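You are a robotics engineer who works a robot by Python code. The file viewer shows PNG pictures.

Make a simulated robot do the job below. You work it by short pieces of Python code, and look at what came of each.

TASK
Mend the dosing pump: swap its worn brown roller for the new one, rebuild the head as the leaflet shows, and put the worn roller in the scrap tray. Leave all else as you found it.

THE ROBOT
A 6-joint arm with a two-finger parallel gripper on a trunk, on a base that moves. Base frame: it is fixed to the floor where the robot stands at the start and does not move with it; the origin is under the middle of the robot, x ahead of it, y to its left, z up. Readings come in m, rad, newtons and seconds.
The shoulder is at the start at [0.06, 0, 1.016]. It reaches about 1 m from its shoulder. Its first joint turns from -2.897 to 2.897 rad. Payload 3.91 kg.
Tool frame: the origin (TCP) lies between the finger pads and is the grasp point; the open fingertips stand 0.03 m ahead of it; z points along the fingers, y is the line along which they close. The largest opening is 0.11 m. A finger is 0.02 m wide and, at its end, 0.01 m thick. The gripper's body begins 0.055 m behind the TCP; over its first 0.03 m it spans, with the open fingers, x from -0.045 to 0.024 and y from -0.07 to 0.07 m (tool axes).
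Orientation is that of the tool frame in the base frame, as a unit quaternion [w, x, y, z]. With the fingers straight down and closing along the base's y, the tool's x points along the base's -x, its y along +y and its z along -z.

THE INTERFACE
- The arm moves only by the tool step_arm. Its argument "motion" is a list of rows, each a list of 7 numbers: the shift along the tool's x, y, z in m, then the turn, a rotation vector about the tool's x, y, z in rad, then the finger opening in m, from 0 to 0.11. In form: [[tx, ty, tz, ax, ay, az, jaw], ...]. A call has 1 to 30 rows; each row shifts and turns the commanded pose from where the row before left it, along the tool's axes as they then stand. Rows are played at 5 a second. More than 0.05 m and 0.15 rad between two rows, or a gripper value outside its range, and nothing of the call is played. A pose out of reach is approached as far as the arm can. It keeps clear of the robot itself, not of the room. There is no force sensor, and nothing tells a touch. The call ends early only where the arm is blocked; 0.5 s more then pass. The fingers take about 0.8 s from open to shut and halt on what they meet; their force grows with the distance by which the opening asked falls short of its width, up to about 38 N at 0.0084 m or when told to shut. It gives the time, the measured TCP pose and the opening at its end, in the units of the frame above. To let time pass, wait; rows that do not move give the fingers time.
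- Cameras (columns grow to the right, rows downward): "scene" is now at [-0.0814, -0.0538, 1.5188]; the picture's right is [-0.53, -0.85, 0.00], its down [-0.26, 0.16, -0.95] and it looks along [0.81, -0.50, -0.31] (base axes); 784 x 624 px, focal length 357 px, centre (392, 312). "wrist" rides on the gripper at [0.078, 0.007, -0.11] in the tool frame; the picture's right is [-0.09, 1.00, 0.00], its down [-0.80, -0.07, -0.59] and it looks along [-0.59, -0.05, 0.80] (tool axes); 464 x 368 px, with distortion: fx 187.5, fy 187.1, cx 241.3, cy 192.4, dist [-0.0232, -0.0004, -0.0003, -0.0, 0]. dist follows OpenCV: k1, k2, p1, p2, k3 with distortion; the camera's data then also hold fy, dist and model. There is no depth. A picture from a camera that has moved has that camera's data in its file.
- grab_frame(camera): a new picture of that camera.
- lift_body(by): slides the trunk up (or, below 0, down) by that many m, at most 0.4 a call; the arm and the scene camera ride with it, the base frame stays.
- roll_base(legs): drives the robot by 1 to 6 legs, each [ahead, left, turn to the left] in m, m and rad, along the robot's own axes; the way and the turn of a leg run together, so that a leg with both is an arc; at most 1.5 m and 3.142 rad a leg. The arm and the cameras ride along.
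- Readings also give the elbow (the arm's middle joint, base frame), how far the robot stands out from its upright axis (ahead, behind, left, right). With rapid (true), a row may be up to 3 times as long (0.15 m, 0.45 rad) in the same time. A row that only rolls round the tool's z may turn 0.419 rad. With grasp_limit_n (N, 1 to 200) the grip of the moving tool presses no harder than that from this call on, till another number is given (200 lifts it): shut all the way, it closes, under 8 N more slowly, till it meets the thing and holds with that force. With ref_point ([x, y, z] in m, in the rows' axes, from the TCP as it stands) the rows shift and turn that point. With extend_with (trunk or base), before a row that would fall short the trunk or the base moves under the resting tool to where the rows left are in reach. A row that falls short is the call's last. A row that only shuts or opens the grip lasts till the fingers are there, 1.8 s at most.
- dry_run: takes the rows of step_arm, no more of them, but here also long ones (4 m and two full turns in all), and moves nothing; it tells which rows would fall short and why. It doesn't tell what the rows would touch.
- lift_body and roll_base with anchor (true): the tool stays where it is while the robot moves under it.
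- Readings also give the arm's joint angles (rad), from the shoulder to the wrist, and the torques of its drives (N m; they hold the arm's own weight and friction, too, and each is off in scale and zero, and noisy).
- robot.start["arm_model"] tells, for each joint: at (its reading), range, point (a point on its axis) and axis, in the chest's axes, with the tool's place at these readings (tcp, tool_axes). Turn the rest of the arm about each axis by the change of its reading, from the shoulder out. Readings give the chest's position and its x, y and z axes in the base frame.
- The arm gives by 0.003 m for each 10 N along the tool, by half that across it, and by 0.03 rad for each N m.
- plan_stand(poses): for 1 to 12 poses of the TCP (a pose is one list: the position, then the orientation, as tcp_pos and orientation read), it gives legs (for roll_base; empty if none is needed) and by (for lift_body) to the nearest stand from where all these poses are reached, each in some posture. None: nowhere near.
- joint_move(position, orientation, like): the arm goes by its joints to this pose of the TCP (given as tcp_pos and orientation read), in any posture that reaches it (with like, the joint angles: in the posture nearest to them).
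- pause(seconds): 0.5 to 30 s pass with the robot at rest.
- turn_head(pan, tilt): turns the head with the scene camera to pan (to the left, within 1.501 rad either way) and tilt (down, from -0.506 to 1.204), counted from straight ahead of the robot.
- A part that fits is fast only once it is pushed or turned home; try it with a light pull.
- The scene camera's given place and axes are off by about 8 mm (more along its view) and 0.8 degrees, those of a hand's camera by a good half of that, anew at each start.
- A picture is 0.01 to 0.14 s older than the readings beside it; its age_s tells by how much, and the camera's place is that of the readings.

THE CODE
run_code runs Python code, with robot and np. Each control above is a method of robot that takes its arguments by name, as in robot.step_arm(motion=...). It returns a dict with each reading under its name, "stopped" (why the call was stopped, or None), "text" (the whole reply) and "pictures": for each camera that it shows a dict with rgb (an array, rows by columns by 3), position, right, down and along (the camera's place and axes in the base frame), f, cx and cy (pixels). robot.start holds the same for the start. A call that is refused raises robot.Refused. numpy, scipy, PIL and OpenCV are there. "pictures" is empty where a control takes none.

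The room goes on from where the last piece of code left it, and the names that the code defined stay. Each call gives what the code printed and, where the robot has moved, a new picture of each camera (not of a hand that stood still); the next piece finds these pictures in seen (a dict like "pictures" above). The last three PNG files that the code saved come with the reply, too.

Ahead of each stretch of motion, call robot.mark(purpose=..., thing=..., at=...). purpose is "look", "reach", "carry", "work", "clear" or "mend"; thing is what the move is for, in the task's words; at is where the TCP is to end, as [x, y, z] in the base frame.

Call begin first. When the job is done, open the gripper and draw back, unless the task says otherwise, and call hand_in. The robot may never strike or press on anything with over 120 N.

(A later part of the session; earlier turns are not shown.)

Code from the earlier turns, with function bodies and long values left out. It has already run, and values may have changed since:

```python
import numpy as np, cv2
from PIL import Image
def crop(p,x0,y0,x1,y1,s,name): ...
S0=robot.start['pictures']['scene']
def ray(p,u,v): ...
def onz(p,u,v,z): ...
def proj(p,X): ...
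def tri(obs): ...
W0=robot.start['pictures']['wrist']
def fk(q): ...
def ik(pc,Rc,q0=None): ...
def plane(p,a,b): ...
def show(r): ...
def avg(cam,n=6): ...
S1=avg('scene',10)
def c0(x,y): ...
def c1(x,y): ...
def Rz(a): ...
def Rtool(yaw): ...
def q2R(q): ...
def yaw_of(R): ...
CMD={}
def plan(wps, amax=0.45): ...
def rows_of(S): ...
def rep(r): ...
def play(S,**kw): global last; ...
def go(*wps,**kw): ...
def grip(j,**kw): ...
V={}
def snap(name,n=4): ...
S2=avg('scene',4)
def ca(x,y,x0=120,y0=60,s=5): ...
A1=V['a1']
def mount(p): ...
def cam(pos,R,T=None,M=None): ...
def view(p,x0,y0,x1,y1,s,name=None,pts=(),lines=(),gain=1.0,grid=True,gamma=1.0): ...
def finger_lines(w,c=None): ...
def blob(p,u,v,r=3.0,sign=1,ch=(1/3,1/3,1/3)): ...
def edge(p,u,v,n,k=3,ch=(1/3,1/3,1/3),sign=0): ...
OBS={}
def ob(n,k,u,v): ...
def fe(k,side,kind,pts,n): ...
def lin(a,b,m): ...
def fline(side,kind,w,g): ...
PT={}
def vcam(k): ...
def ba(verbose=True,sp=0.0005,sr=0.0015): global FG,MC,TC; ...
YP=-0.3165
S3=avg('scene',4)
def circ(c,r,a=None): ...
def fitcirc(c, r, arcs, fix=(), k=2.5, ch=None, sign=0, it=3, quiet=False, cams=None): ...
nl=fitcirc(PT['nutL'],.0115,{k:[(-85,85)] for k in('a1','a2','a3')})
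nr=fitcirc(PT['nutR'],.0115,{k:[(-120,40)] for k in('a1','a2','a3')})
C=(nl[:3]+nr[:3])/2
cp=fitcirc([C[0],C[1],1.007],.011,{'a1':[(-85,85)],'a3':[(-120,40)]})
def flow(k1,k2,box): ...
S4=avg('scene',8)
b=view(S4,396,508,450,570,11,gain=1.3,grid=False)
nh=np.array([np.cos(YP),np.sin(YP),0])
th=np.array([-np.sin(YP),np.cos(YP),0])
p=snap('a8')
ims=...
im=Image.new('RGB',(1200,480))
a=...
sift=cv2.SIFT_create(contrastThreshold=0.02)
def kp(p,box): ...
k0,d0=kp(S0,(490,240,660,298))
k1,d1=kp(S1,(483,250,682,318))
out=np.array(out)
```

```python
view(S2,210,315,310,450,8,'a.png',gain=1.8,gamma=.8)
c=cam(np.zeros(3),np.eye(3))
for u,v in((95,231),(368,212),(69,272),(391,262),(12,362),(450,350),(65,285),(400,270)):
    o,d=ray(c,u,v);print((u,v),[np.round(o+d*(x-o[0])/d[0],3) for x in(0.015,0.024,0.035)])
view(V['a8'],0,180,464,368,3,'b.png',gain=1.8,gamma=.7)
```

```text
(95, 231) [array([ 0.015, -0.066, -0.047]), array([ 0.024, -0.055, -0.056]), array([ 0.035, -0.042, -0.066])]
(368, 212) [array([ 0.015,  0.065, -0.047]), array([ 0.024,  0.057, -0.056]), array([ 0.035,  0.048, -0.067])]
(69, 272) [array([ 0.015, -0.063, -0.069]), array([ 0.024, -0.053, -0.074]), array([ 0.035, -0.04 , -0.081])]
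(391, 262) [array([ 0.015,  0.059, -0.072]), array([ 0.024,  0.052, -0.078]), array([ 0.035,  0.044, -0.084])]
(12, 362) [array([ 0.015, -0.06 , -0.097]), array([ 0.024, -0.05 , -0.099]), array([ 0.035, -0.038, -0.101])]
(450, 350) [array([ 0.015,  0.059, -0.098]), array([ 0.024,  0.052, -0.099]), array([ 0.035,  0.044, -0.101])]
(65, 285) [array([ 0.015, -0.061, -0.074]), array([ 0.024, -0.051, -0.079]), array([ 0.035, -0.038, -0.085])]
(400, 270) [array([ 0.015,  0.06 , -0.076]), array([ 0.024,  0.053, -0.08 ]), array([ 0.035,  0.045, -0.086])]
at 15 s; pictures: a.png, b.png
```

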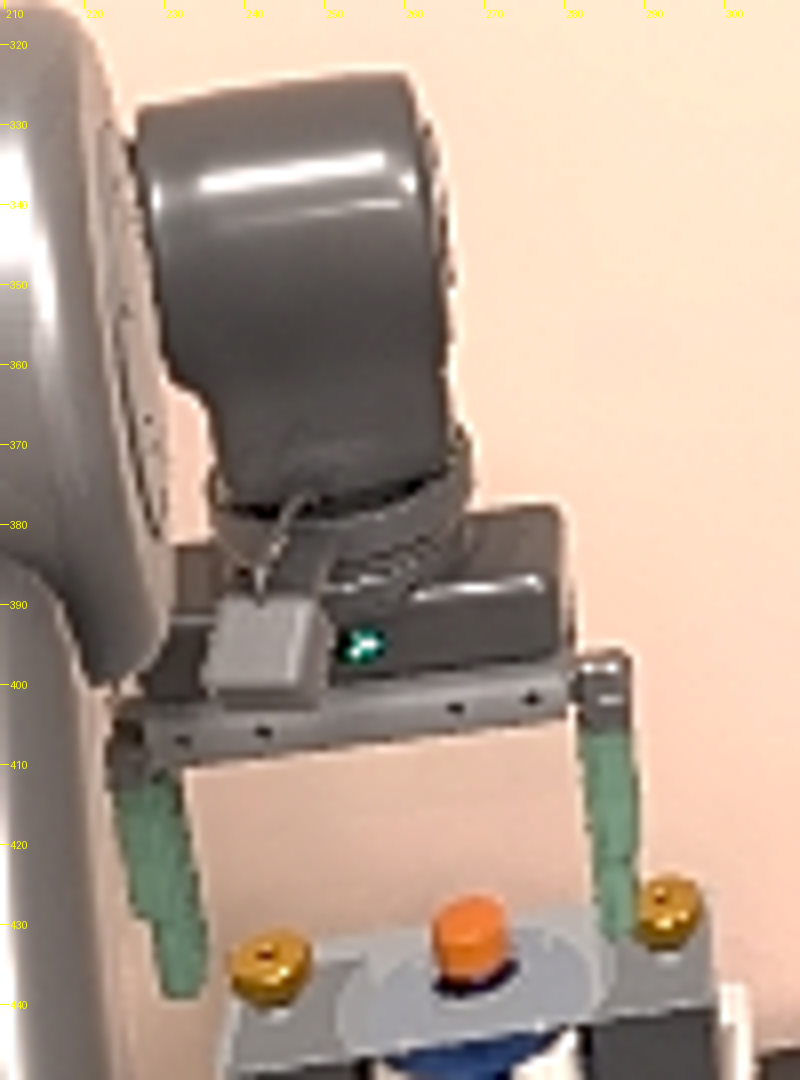

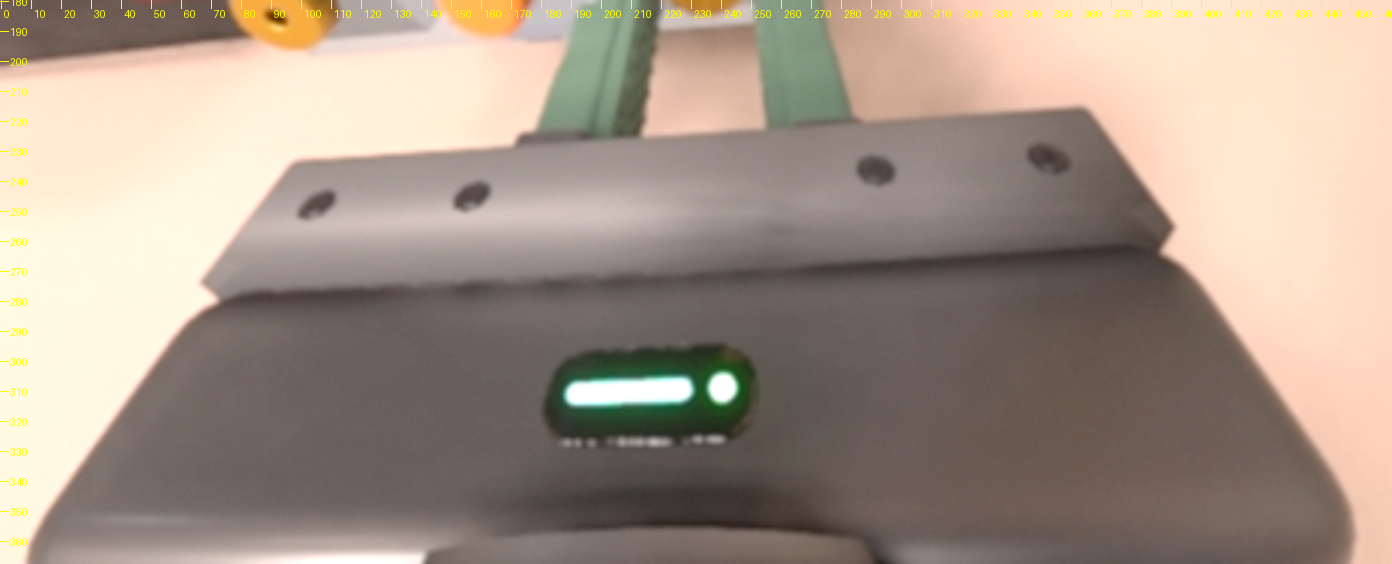

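```python
robot.mark(purpose='work',thing='left brass nut',at=[0.9414,-0.3336,1.030])
go(dict(p=[0.9414,-0.3336,1.0295],jaw=0.0,v=0.02),grasp_limit_n=35)
snap('a9')
for i in range(3):
    go(dict(p=[0.9414,-0.3336,1.030],yaw=CMD['yaw']+0.4,v=0.2));snap('t%d'%i)
view(V['t2'],180,130,300,220,9,'a.png',gain=1.4)
```

```text
t 15.3 cmd [ 0.9414 -0.3336  1.0295] -0.317 err mm [-0.4 -0.7 -0.3] mrad [ 5. -5.  3.] w 0.0247 tq [-0.43, -23.15, -0.55, -9.48, -1.51, -0.02, 0.01] chestz 1.1153 stopped None
t 16.9 cmd [ 0.9414 -0.3336  1.03  ] 0.084 err mm [-0.3 -1.  -0.8] mrad [ 4.  0. -3.] w 0.0247 tq [-1.47, -23.04, -0.41, -8.81, -1.41, -0.21, -0.09] chestz 1.1152 stopped None
t 18.3 cmd [ 0.9414 -0.3336  1.03  ] 0.484 err mm [ 0.2 -2.3 -0.3] mrad [ 2. -1.  1.] w 0.0247 tq [-1.2, -22.61, -0.54, -8.23, -1.22, -0.11, 0.12] chestz 1.1153 stopped None
t 19.7 cmd [ 0.9414 -0.3336  1.03  ] 0.884 err mm [ 0.4 -2.5 -0.2] mrad [1. 3. 1.] w 0.0247 tq [-4.29, -22.92, -0.3, -7.7, -0.78, 0.18, 0.06] chestz 1.1153 stopped None
at 20 s; pictures: scene, wrist, a.png
```

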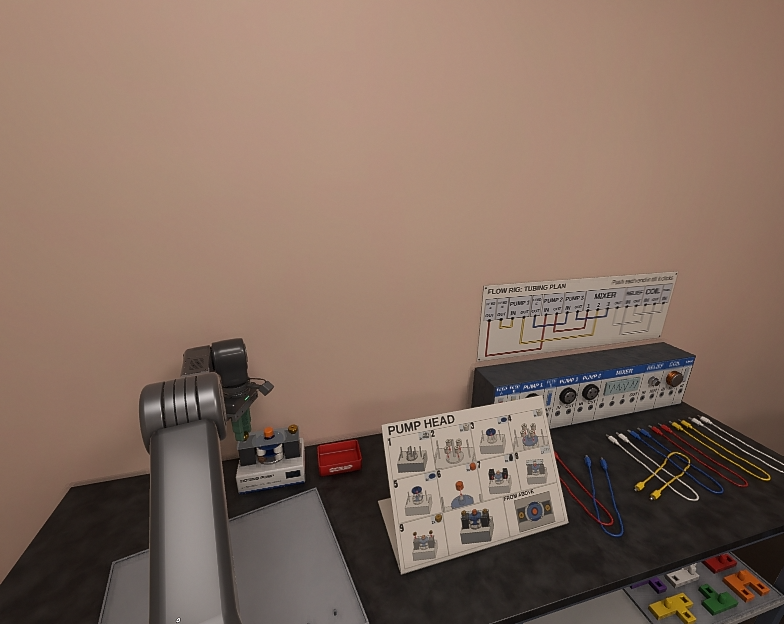

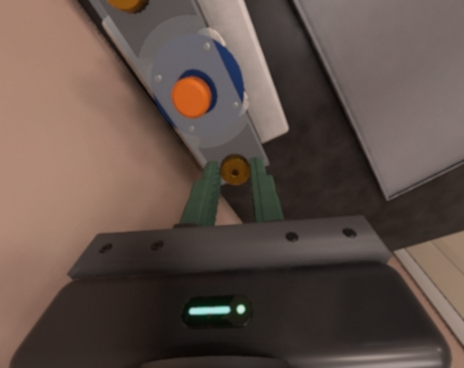

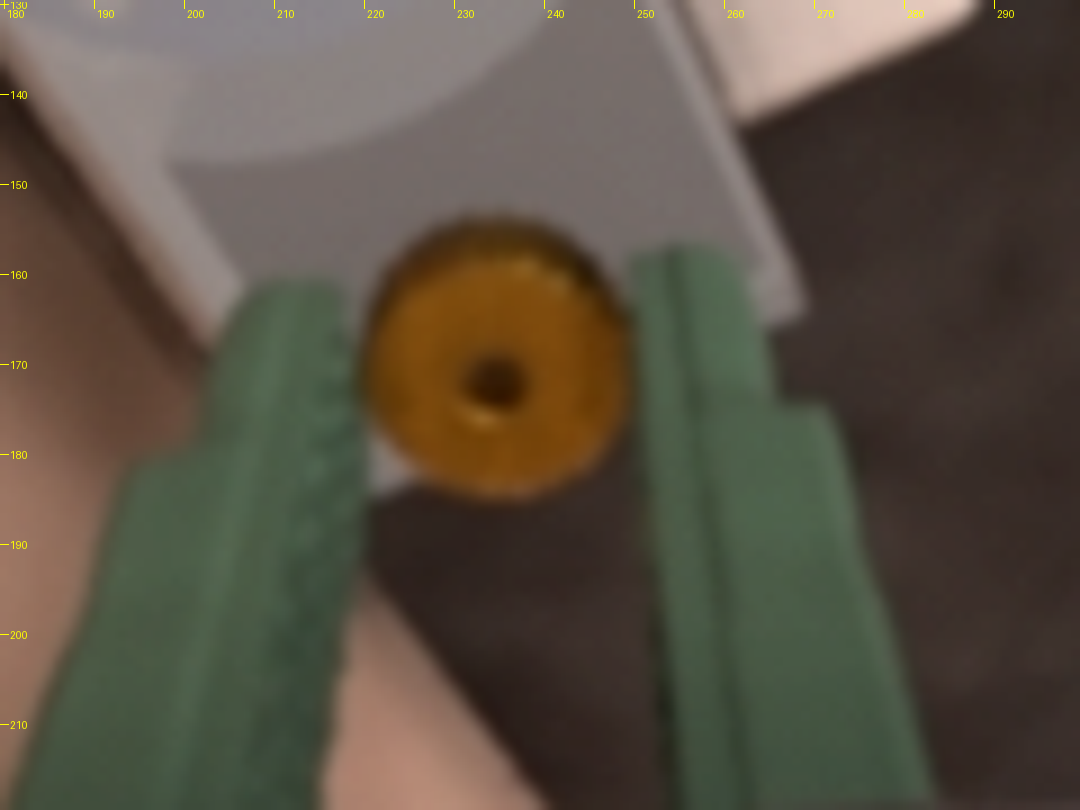

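```python
ims=[]
for k in('a9','t0','t1','t2'):
    ims.append(view(V[k],40,0,300,230,2.6,pts=[proj(vcam(k),PT[n]) for n in PT],lines=[proj(vcam(k),circ(x[:3],x[3])) for x in(nl,nr,cp)],gain=1.4))
def sheet(ims,nc,name):
    w=max(i.width for i in ims);h=max(i.height for i in ims);im=Image.new('RGB',(w*nc,h*((len(ims)+nc-1)//nc)))
    for i,a in enumerate(ims): im.paste(a,(w*(i%nc),h*(i//nc)))
    im.save(name)
sheet(ims,2,'a.png')
for k in('a8','t0','t1','t2'): print(k,flow('a9',k,(222,160,247,182)),V[k]['mp'])
```

```text
a8 [0.0101 0.992 ] [ 0.9407 -0.3344  1.0283]
t0 [ 0.0085 -0.035 ] [ 0.9411 -0.3346  1.0292]
t1 [-0.001  -0.0605] [ 0.9416 -0.3359  1.0297]
t2 [ 0.0366 -0.0069] [ 0.9418 -0.3361  1.0298]
at 20 s; pictures: a.png
```

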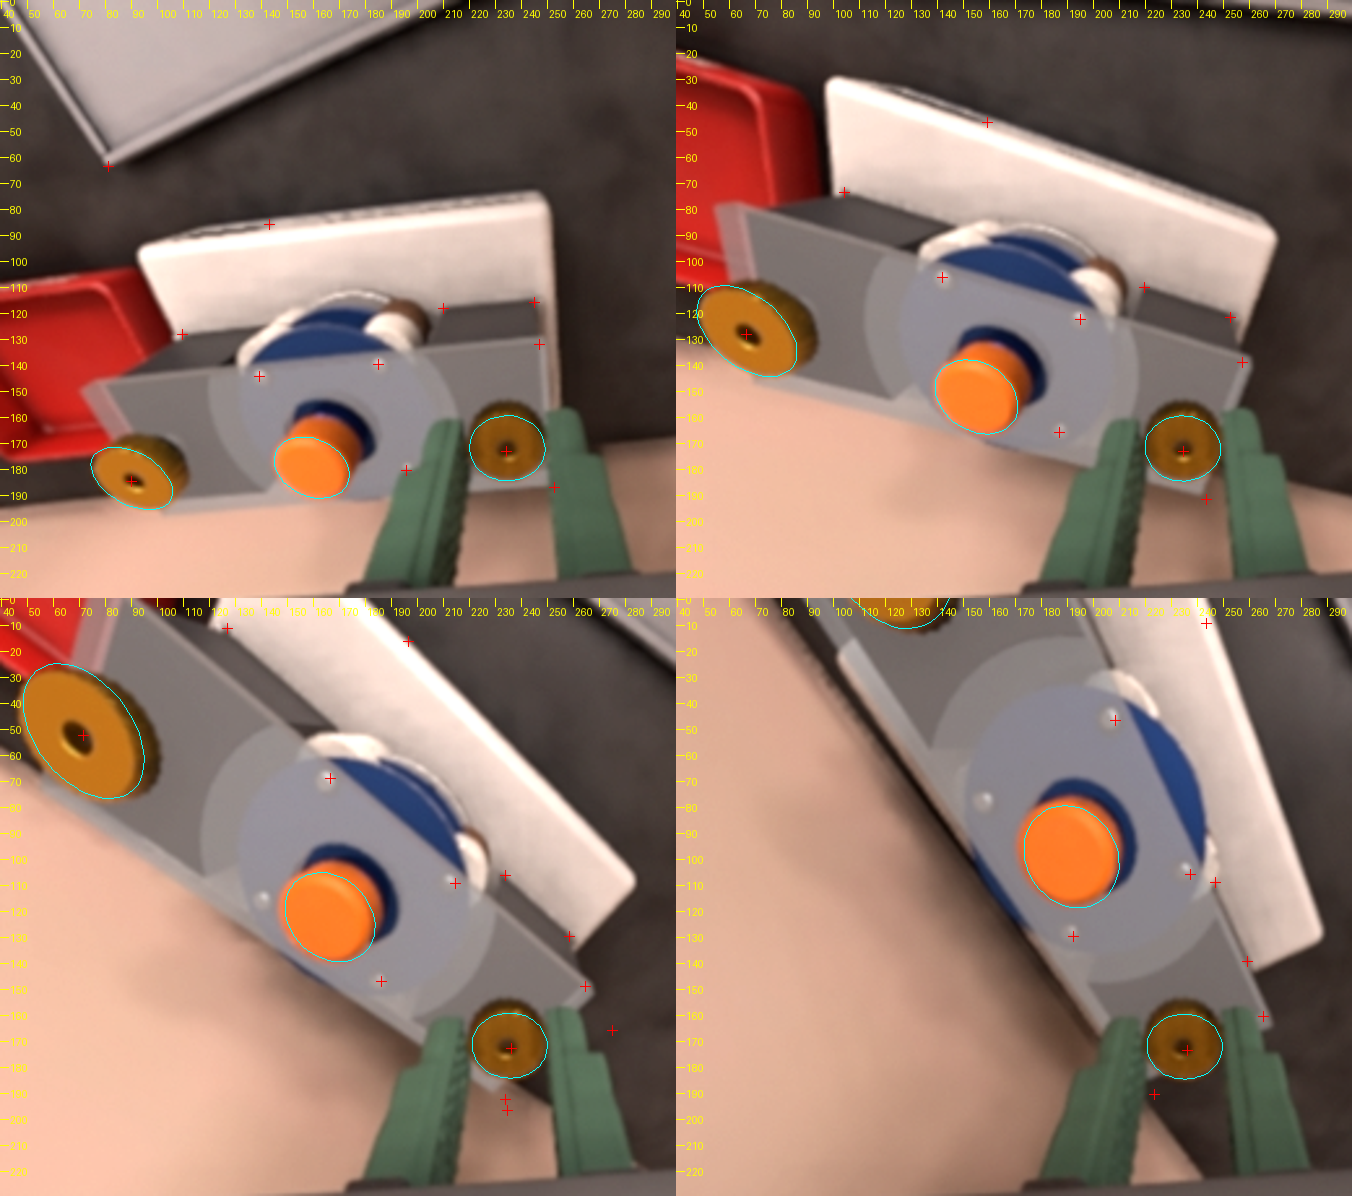

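```python
def obcirc(name,k,c,r,arcs,fix='zr',**kw):
    x=fitcirc(c,r,{k:arcs},fix=fix,quiet=True,**kw);ob(name,k,*proj(vcam(k),x[:3]));return x
def obblob(name,k,X,r=2.5,sign=1,uv=None):
    q=proj(vcam(k),X) if uv is None else np.array(uv);b=np.array(blob(V[k],*q,r,sign))
    if np.linalg.norm(b-q)<3: ob(name,k,*b)
    else: print('miss',name,k,q,b)
def away(k,X):
    d=np.array(X)-vcam(k)['position'];return np.degrees(np.arctan2(d[1],d[0])-YP)
for k in('a1','a3','a4','a9','t0','t1','t2'):
    a=away(k,cp[:3]);print(k,obcirc('capT',k,cp[:3],cp[3],[(a-80,a+80)],fix='z'))
for k in('a1','a2','a3','a4','a9','t0','t1'):
    a=away(k,nr[:3]);print(k,obcirc('nutRT',k,nr[:3],nr[3],[(a-80,a+80)],fix='z'))
for k in('a1','a2','a3','a4'):
    a=away(k,nl[:3]);print(k,obcirc('nutLT',k,nl[:3],nl[3],[(a-80,a+80)],fix='z'))
for k in('a9','t0','t1','t2'):
    for n in('pFL','pFR','pBL'): obblob(n,k,PT[n],3)
obblob('pBR','t1',None,3,uv=(141.5,115.5));obblob('pBR','t2',None,3,uv=(158,78));obblob('pBR','a1',None,2,uv=(228.3,204.5))
for k in('a4','a9'): ob('matBR',k,*(np.array(OBS['matBR'][-1][1:])*0+proj(vcam(k),PT['matBR'])))
OBS['matBR']=[o for o in OBS['matBR'] if o[0] not in('a4','a9')]
for n in('covBL','nutL','nutR'): OBS.pop(n);PT.pop(n)
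ba()
```

```text
a1 [ 0.9222 -0.3933  1.0063  0.0113]
a3 [ 0.9221 -0.3937  1.0063  0.0116]
a4 [ 0.9214 -0.3935  1.0063  0.0116]
a9 [ 0.9218 -0.3932  1.0063  0.0116]
t0 [ 0.9218 -0.3935  1.0063  0.0116]
t1 [ 0.9226 -0.3948  1.0063  0.0116]
t2 [ 0.9223 -0.3948  1.0063  0.0117]
a1 [ 0.9025 -0.4529  1.004   0.0119]
a2 [ 0.9024 -0.4529  1.004   0.0121]
a3 [ 0.9024 -0.4531  1.004   0.0122]
a4 [ 0.9018 -0.4522  1.004   0.0121]
a9 [ 0.9025 -0.4522  1.004   0.0121]
t0 [ 0.9024 -0.4524  1.004   0.0122]
t1 [ 0.9036 -0.4545  1.004   0.0117]
a1 [ 0.9425 -0.334   1.0031  0.0118]
a2 [ 0.9424 -0.3344  1.0031  0.012 ]
a3 [ 0.9421 -0.3342  1.0031  0.0124]
a4 [ 0.9413 -0.3344  1.0031  0.0126]
T [ 0.0775  0.0116 -0.1087] sd [0.4933 0.3444 0.8108] rot [-0.0093 -0.0022  0.0021] [0.002  0.0033 0.0018] finger [ 0.5355 -0.0108 -0.3544]
a1 [-0.3 -0.6 -0.1 -0.7  0.4 -0. ] rms 0.2 []
a2 [ 0.   0.1  0.2 -0.4  0.5  0.1] rms 0.15 []
a3 [-0.3  0.  -0.3  0.2  0.7  0.9] rms 0.21 []
a4 [ 0.5  0.1  0.2 -0.3  0.   0.5] rms 0.1 []
a9 [ 0.1 -0.3  0.2 -0.2 -0.  -0.1] rms 0.16 []
lift [ 0.2  0.2 -0.2  1.8  0.   0.1] rms 0.3 [('matBR', [0.9, 0.1]), ('newtop', [0.2, 0.8])]
t0 [ 0.1 -0.3  0.3 -0.3 -0.1 -0.2] rms 0.09 []
t1 [-0.3  0.4 -0.3  0.6 -0.4 -1.5] rms 0.26 []
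t2 [ 0.1  0.4 -0.   0.3 -0.3 -0.1] rms 0.15 []
w0 [-0.2 -0.2  0.2 -1.2  0.7  0.9] rms 0.33 [('newtop', [0.8, 0.4])]
w1 [-0.1  0.2 -0.2  0.9 -1.   1.3] rms 0.56 [('newtop', [-0.8, -2.2])]
[ 0.   0.1  0.1  0.3  0.3  0.3 -0.4 -0.2 -0.4 -0.3  0.1 -0.4 -0.2 -0.2 -0.1 -0.2 -0.3  0.1  0.1 -0.  -0.  -0.   0.  -0.   0.1  0.1  0.3  0.1  0.1  0.3 -0.
 -0.4  0.4  0.1  0.2 -0.2 -0.1 -0.2 -0.2  0.3  0.5 -0. ]
pFL [ 0.908  -0.3676  0.9759] [0.4 0.4 1.2]
pFR [ 0.8948 -0.4075  0.9761] [0.4 0.5 1.2]
pBL [ 0.9484 -0.3807  0.9764] [0.6 0.4 1.4]
matBR [ 0.8026 -0.4742  0.8682] [0.9 0.9 1.8]
matBL [ 0.8407 -0.0349  0.8675] [7.2 1.3 9.4]
matFL [ 0.4905 -0.005   0.8676] [1.2 0.9 2.7]
newtop [ 0.5333 -0.0484  0.8825] [1.3 1.1 3. ]
peg1 [ 0.5281 -0.0975  0.8708] [1.1 1.2 2.9]
peg2 [ 0.5239 -0.1472  0.8709] [1.1 1.5 3.1]
peg3 [ 0.5197 -0.1966  0.871 ] [1.2 2.  3.3]
peg4 [ 0.5156 -0.2462  0.8707] [1.2 2.5 3.5]
peg5 [ 0.5108 -0.3004  0.865 ] [1.3 4.5 5.6]
blkLi [ 0.9102 -0.3506  0.9256] [0.8 0.6 2.5]
blkLo [ 0.924  -0.3149  0.9214] [0.9 0.4 2.7]
disp [ 0.8538 -0.4127  0.8896] [0.8 1.1 3. ]
blkRo [ 0.8745 -0.4616  0.9218] [0.7 1.2 2. ]
blkLtop [ 0.9231 -0.3146  0.9779] [0.9 0.4 2.2]
capT [ 0.9226 -0.3943  1.0053] [0.4 0.4 1. ]
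nutRT [ 0.9031 -0.4545  1.0024] [0.5 1.  1.2]
nutLT [ 0.9425 -0.3347  1.002 ] [1.1 0.5 2. ]
pBR [ 0.935  -0.4209  0.9757] [0.8 0.8 2. ]
at 20 s; pictures: none, as the robot has not moved
```

```python
robot.mark(purpose='work',thing='left brass nut',at=[0.9418,-0.3348,1.042])
for z in(1.036,1.042):
    r=go(dict(p=[0.9418,-0.3348,z],v=0.015));snap('u')
    print(flow('t2','u',(222,160,247,182)))
    if r['tcp_pos'][2]>1.033: break
view(V['u'],180,130,300,220,9,'a.png',gain=1.4)
```

```text
t 20.6 cmd [ 0.9418 -0.3348  1.036 ] 0.884 err mm [ 0.   0.  -7.1] mrad [2. 5. 1.] w 0.0247 tq [-1.42, -29.7, -0.44, -13.11, -2.0, 0.06, -0.01] chestz 1.1142 stopped None
[-0.0159  0.0117]
t 21.7 cmd [ 0.9418 -0.3348  1.042 ] 0.884 err mm [ 0.7 -3.5 -7.5] mrad [ 0.  4. -1.] w 0.0246 tq [-5.06, -32.0, -0.41, -13.76, -1.58, -0.14, 0.03] chestz 1.114 stopped None
[ 0.0375 -0.8655]
at 22 s; pictures: scene, wrist, a.png
```

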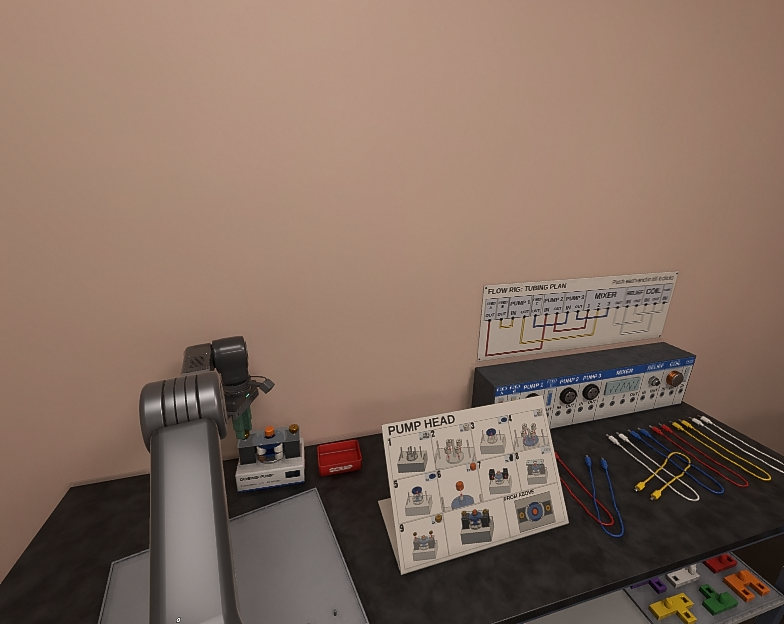

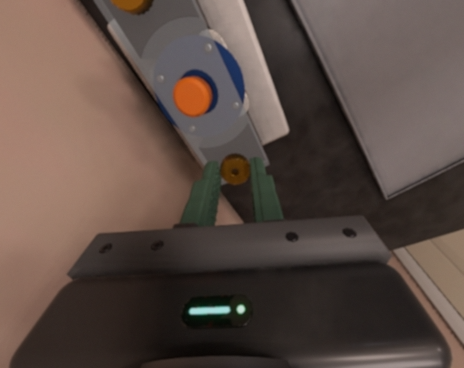

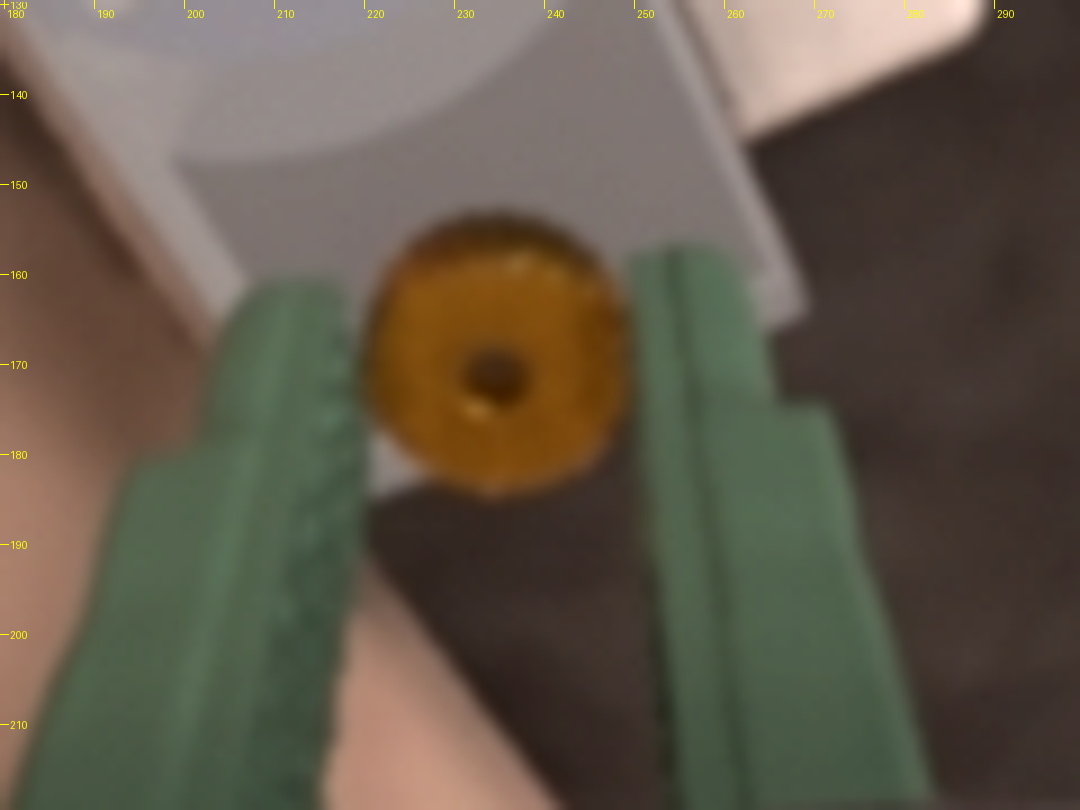

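```python
S5=avg('scene',6);V['S3']=S3;V['S4']=S4;V['S5']=S5
for nm,b in dict(pumpBL=(232,482,250,498),pumpBR=(292,472,310,490),nutR=(285,420,302,436),tray=(315,436,362,478),cap=(260,424,276,440)).items(): print(nm,flow('S3','S4',b),flow('S3','S5',b))
for nm,b in dict(cap=(168,68,218,122),corner=(270,115,295,140),mat=(372,180,402,206)).items(): print(nm,flow('t2','u',b))
sheet([view(S,220,400,315,500,7,gain=1.4) for S in(S4,S5)],2,'a.png')
sheet([view(V[k],210,145,260,195,9,gain=2.2,grid=False) for k in('a5','a9','t0','t1','t2','u')],3,'b.png')
```

```text
pumpBL [-0.0538  0.0123] [-1.0445 -0.9983]
pumpBR [-0.0125  0.0066] [-0.6125 -0.0207]
nutR [-0.0241  0.0065] [ 0.2404 -0.2026]
tray [-0.0588 -0.0263] [-0.2156 -0.0336]
cap [-0.0806 -0.0041] [ 0.7841 -1.0372]
cap [ 0.9503 -0.1174]
corner [0.5723 1.7831]
mat [-0.9836 -0.99  ]
at 22 s; pictures: a.png, b.png
```

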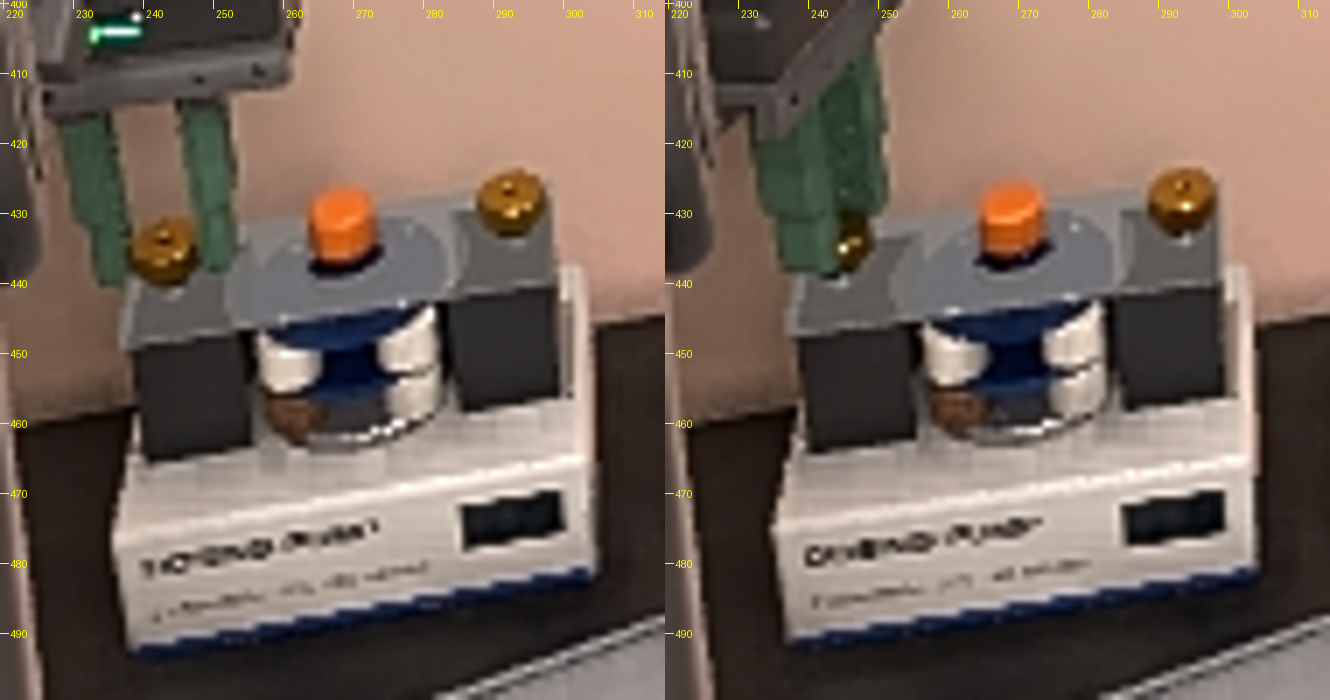

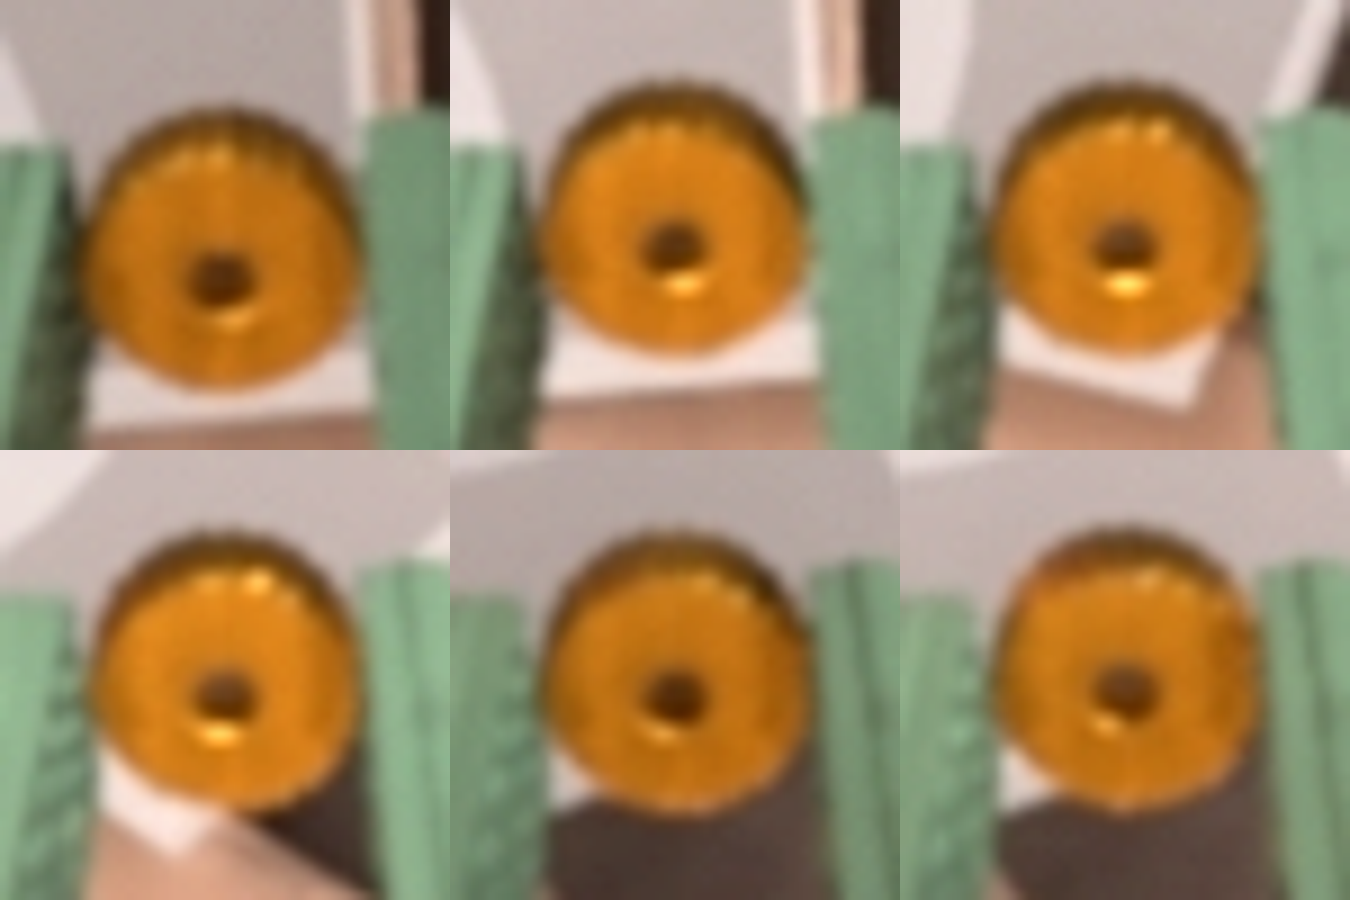

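```python
robot.mark(purpose='mend',thing='left brass nut',at=[0.942,-0.3345,1.031])
go(dict(p=[0.942,-0.3345,1.031],v=0.012))
grip(0.038)
robot.mark(purpose='reach',thing='left brass nut',at=[0.9422,-0.3338,1.020])
go(dict(p=[0.9422,-0.3338,1.020],yaw=YP-1.6,v=0.22))
p=snap('b0');view(p,100,100,400,260,4.5,'a.png',gain=1.4,pts=[proj(vcam('b0'),PT[n]) for n in PT],lines=[proj(vcam('b0'),circ(PT['nutLT'],.0125))])
print(obcirc('tmp','b0',PT['nutLT'],.0125,[(away('b0',PT['nutLT'])-80,away('b0',PT['nutLT'])+80)],fix='z'));OBS.pop('tmp')
V['S6']=avg('scene',6)
for nm,b in dict(pumpBL=(232,482,250,498),pumpBR=(292,472,310,490),nutR=(285,420,302,436),tray=(315,436,362,478)).items(): print(nm,flow('S3','S6',b))
```

```text
t 22.9 cmd [ 0.942  -0.3345  1.031 ] 0.884 err mm [ 0.8 -0.8 -1. ] mrad [ 5. -6. -1.] w 0.0247 tq [0.59, -24.76, -0.73, -9.12, -2.21, 0.48, 0.01] chestz 1.1159 stopped None
t 23.8 cmd [ 0.942  -0.3345  1.031 ] 0.884 err mm [-0.4 -1.2 -0.7] mrad [ 3. -5. -1.] w 0.0387 tq [-0.83, -21.41, -0.38, -7.43, -1.29, 0.14, 0.07] chestz 1.1146 stopped None
t 28.9 cmd [ 0.9422 -0.3338  1.02  ] -1.917 err mm [-0.7 -1.9  0.7] mrad [-2. -4.  2.] w 0.0387 tq [-1.27, -20.95, -0.57, -7.52, -1.18, 0.17, 0.09] chestz 1.1146 stopped None
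[ 0.9426 -0.3347  1.002   0.0123]
pumpBL [-0.8797  0.0066]
pumpBR [-0.6458  0.0569]
nutR [-0.9453  0.1023]
tray [0.0043 0.0046]
at 29 s; pictures: scene, wrist, a.png
```

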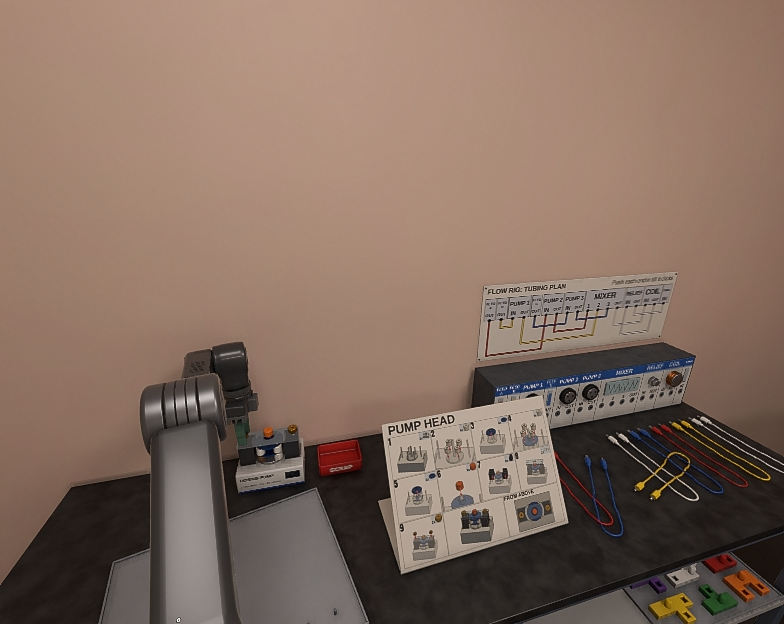

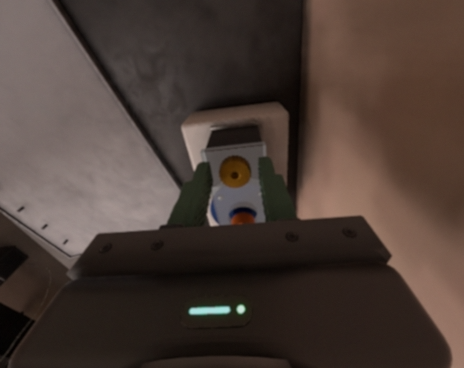

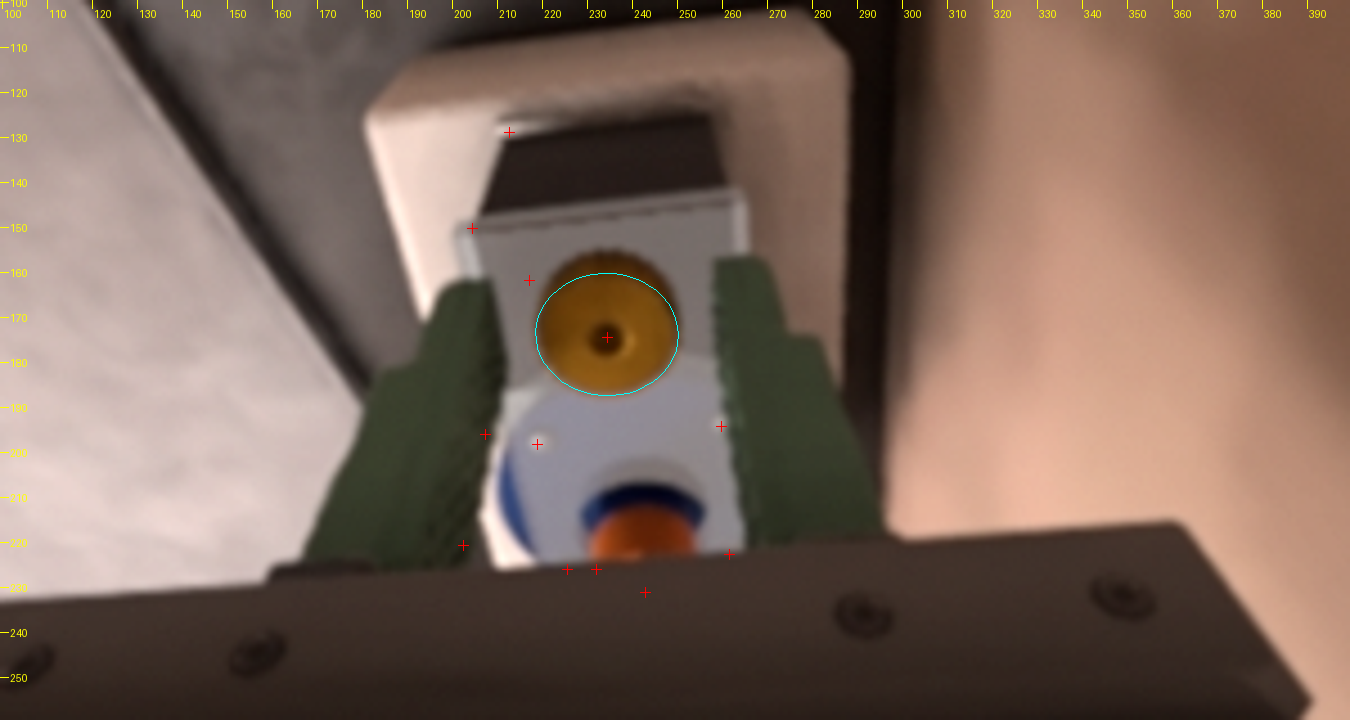

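```python
def turn_S(y1,step=0.3,jaw=None):
    d=y1-CMD['yaw'];n=max(2,int(np.ceil(abs(d)/step))+1);w=np.ones(n);w[0]=w[-1]=.5;s=np.cumsum(w)/w.sum()
    return np.array([[*CMD['p'],CMD['yaw']+d*a,CMD['jaw'] if jaw is None else jaw] for a in s])
_rows_of=rows_of
def rows_of(S):
    rows=_rows_of(S)
    return [[0.0 if abs(x)<1e-9 else x for x in r] for r in rows]
NL=np.array([0.9430,-0.3330])
go(dict(p=[*NL,1.020],v=.03))
grip(0.0,grasp_limit_n=30);snap('b1')
robot.mark(purpose='work',thing='left brass nut',at=[*NL,1.022])
play(np.r_[[[*NL,1.022,CMD['yaw'],0]]]);play(turn_S(YP+1.6))
p=snap('b2');print(flow('b1','b2',(222,162,247,184)))
sheet([view(V[k],190,135,280,205,7,gain=1.6) for k in('b1','b2')],2,'a.png')
```

```text
t 29.3 cmd [ 0.943 -0.333  1.02 ] -1.917 err mm [-1.1 -2.6  0.6] mrad [ 0. -7.  3.] w 0.0387 tq [-1.2, -20.64, -0.96, -7.34, -1.11, 0.2, 0.07] chestz 1.1146 stopped None
t 30.3 cmd [ 0.943 -0.333  1.02 ] -1.917 err mm [ 0.6 -1.6  0.6] mrad [ 1. -2.  5.] w 0.0244 tq [-0.98, -20.95, -0.5, -7.52, -1.08, 0.03, 0.06] chestz 1.1146 stopped None
t 30.8 cmd [ 0.943 -0.333  1.022] -1.917 err mm [ 0.6 -1.6 -1.4] mrad [-2. -1.  5.] w 0.0244 tq [-1.42, -24.17, -0.02, -8.73, -1.4, -0.15, 0.01] chestz 1.1145 stopped None
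t 33.6 cmd [ 0.943 -0.333  1.022] 1.284 err mm [0.8 0.4 0.3] mrad [ 1. -4.  8.] w 0.0234 tq [3.14, -23.75, -0.12, -8.18, -2.48, 0.32, 0.12] chestz 1.1146 stopped None
[0.9932 0.9115]
at 34 s; pictures: scene, wrist, a.png
```

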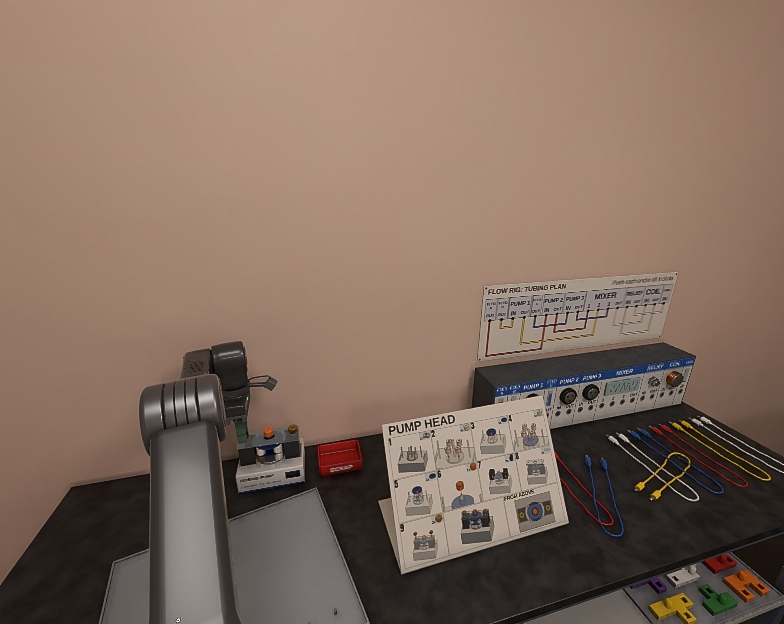

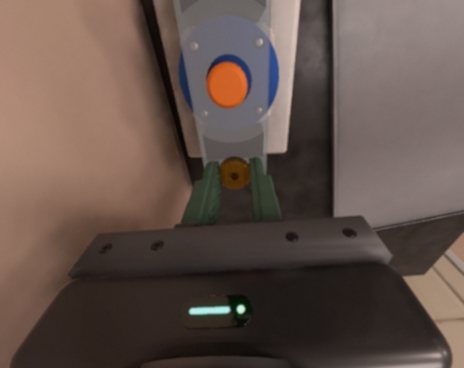

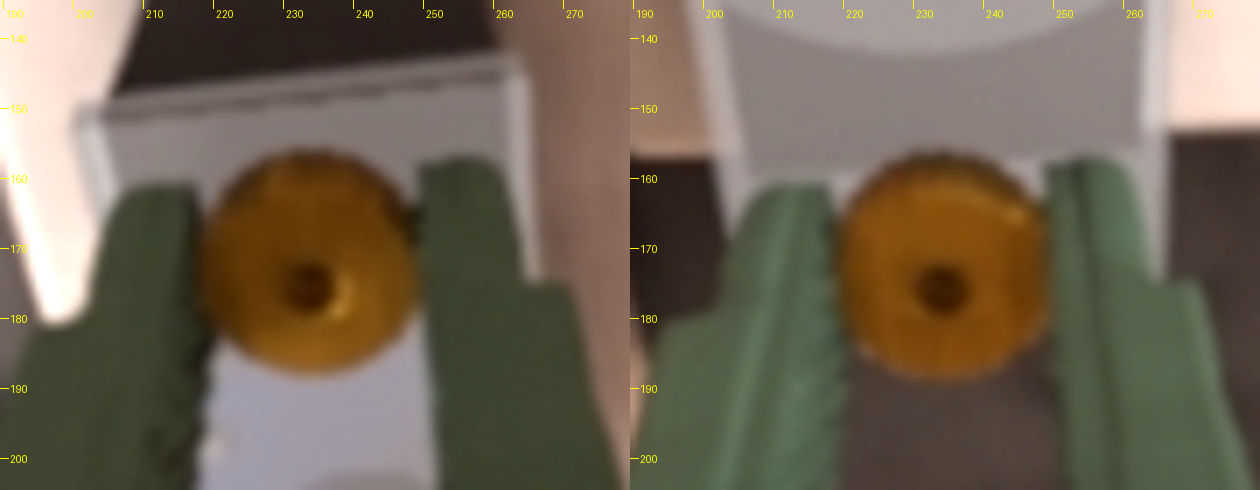

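```python
NL=np.array([0.9433,-0.3323])
r=go(dict(p=[*NL,1.026],v=.03))
p=snap('b3');print(flow('b2','b3',(222,162,247,184)),flow('b2','b3',(205,60,250,110)))
```

```text
t 33.9 cmd [ 0.9433 -0.3323  1.026 ] 1.284 err mm [ 0.5 -0.3 -3.7] mrad [ 1. -2.  9.] w 0.0234 tq [1.12, -27.68, -0.18, -10.65, -2.78, 0.2, 0.06] chestz 1.1155 stopped None
[0.0115 0.0115] [ 0.2723 -0.0025]
at 34 s; pictures: scene, wrist
```

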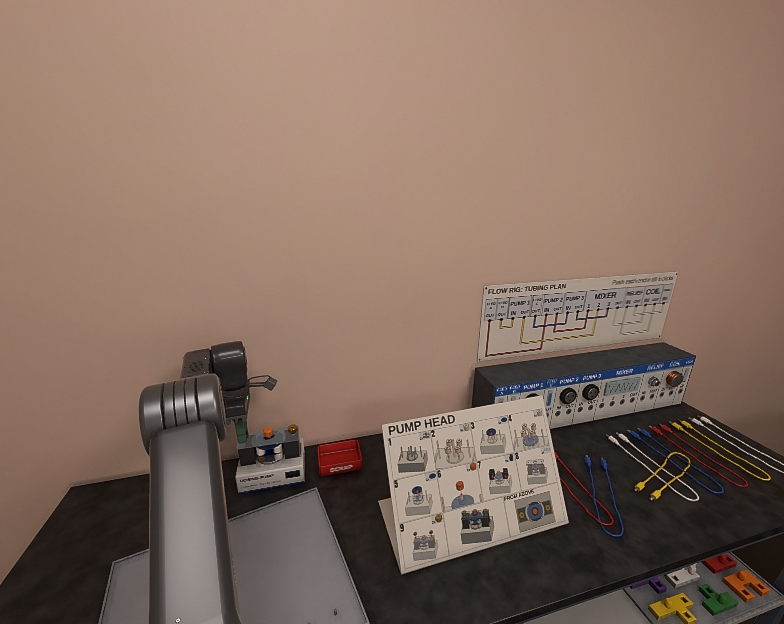

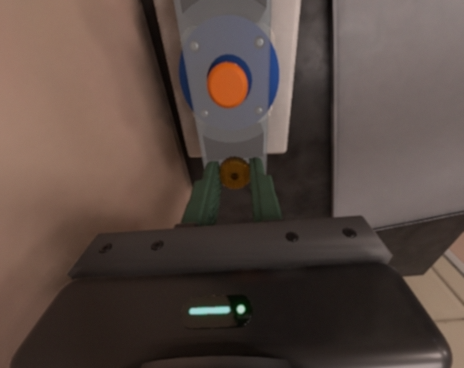

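```python
def st(p=None,yaw=None,jaw=None):
    return np.array([[*(CMD['p'] if p is None else p),CMD['yaw'] if yaw is None else yaw,CMD['jaw'] if jaw is None else jaw]])
def chain(*fs):
    # build the states of several pieces one after the other, without moving
    keep={k:(v.copy() if hasattr(v,'copy') else v) for k,v in CMD.items()};out=[]
    for f in fs:
        S=f();out.append(S);CMD.update(p=S[-1][:3].copy(),yaw=float(S[-1][3]),R=Rtool(S[-1][3]),jaw=float(S[-1][4]))
    CMD.update(keep);return np.concatenate(out)
def unscrew(xy,z,thing,a=1.6,lift=0.004):
    robot.mark(purpose='work',thing=thing,at=[*xy,z+lift])
    play(chain(lambda:st([*xy,z]),lambda:st(jaw=.037),lambda:turn_S(YP-a,.35)))
    grip(0.0,grasp_limit_n=30)
    return play(chain(lambda:st([*xy,z+lift]),lambda:turn_S(YP+a)))
r=unscrew(NL,1.022,'left brass nut');p=snap('b4')
view(p,190,135,280,205,7,'a.png',gain=1.6)
```

```text
t 37.3 cmd [ 0.9433 -0.3323  1.022 ] -1.917 err mm [-1.3 -0.7 -0.5] mrad [ 6. -1.  0.] w 0.0374 tq [-1.01, -21.57, -0.01, -7.52, -0.97, 0.19, 0.02] chestz 1.1157 stopped None
t 38.3 cmd [ 0.9433 -0.3323  1.022 ] -1.917 err mm [ 0.4 -1.5  1. ] mrad [ 5. -4.  0.] w 0.0234 tq [-0.89, -21.12, -0.25, -7.34, -1.31, -0.07, 0.0] chestz 1.1157 stopped None
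t 41.3 cmd [ 0.9433 -0.3323  1.026 ] 1.284 err mm [-0.5 -0.8 -2.3] mrad [2. 1. 1.] w 0.0235 tq [-0.2, -25.76, -0.51, -10.96, -2.16, -0.18, 0.06] chestz 1.1149 stopped None
at 41 s; pictures: scene, wrist, a.png
```

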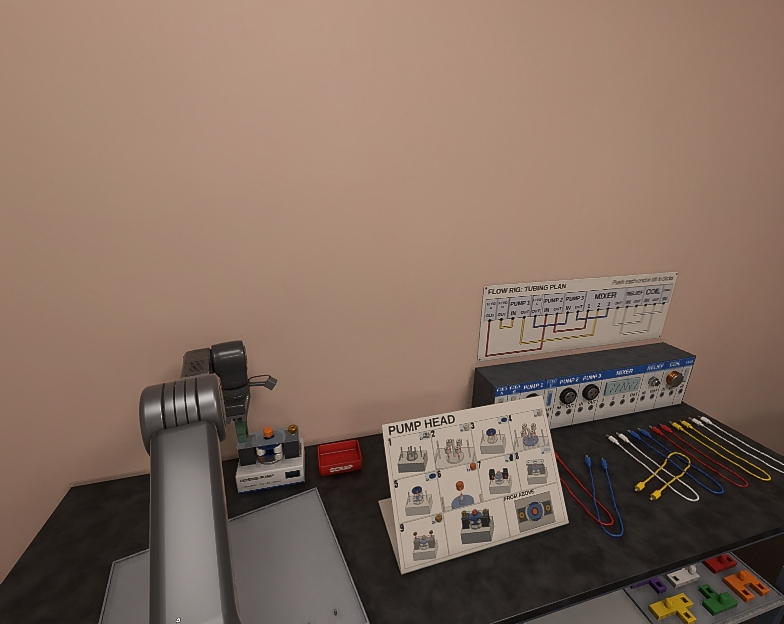

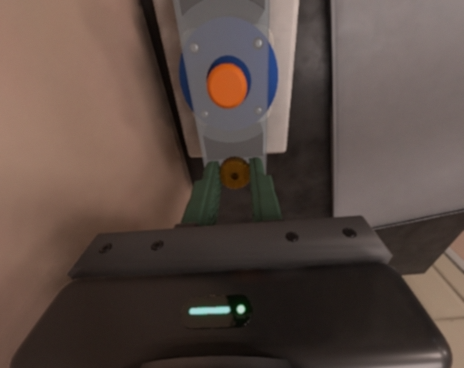

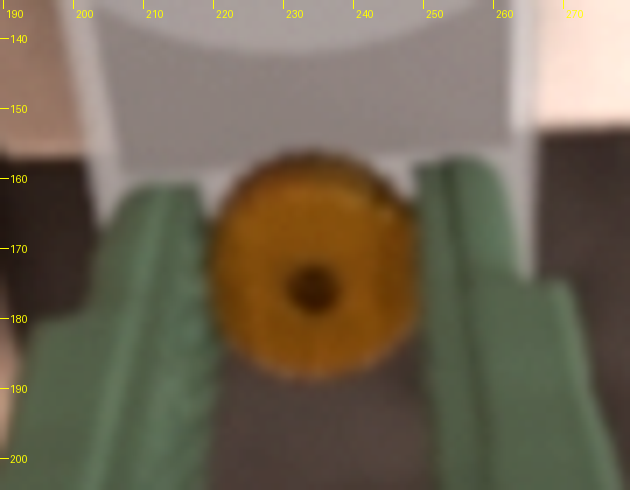

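```python
r=unscrew(NL,1.0233,'left brass nut',lift=.0045);p=snap('b5')
print(flow('b4','b5',(222,162,247,184)),flow('b4','b5',(205,60,250,110)),flow('b3','b4',(222,162,247,184)),flow('b3','b4',(205,60,250,110)))
```

```text
t 44.6 cmd [ 0.9433 -0.3323  1.0233] -1.917 err mm [ 0.4 -1.6  0.7] mrad [ 1. -2.  3.] w 0.0372 tq [-1.21, -20.59, -0.98, -7.07, -1.09, 0.24, 0.02] chestz 1.115 stopped None
t 45.5 cmd [ 0.9433 -0.3323  1.0233] -1.917 err mm [-0.1 -2.   0.6] mrad [-0. -3.  3.] w 0.0236 tq [-0.76, -21.19, -0.43, -7.84, -1.05, -0.08, 0.1] chestz 1.1158 stopped None
t 48.5 cmd [ 0.9433 -0.3323  1.0278] 1.284 err mm [ 0.8 -1.2 -3.3] mrad [-1.  2.  4.] w 0.0233 tq [2.14, -27.97, -0.14, -10.91, -2.7, -0.21, 0.02] chestz 1.1153 stopped None
[ 0.012  -0.7853] [ 0.5872 -0.6273] [0.0179 0.0085] [-0.6762  1.2   ]
at 49 s; pictures: scene, wrist
```

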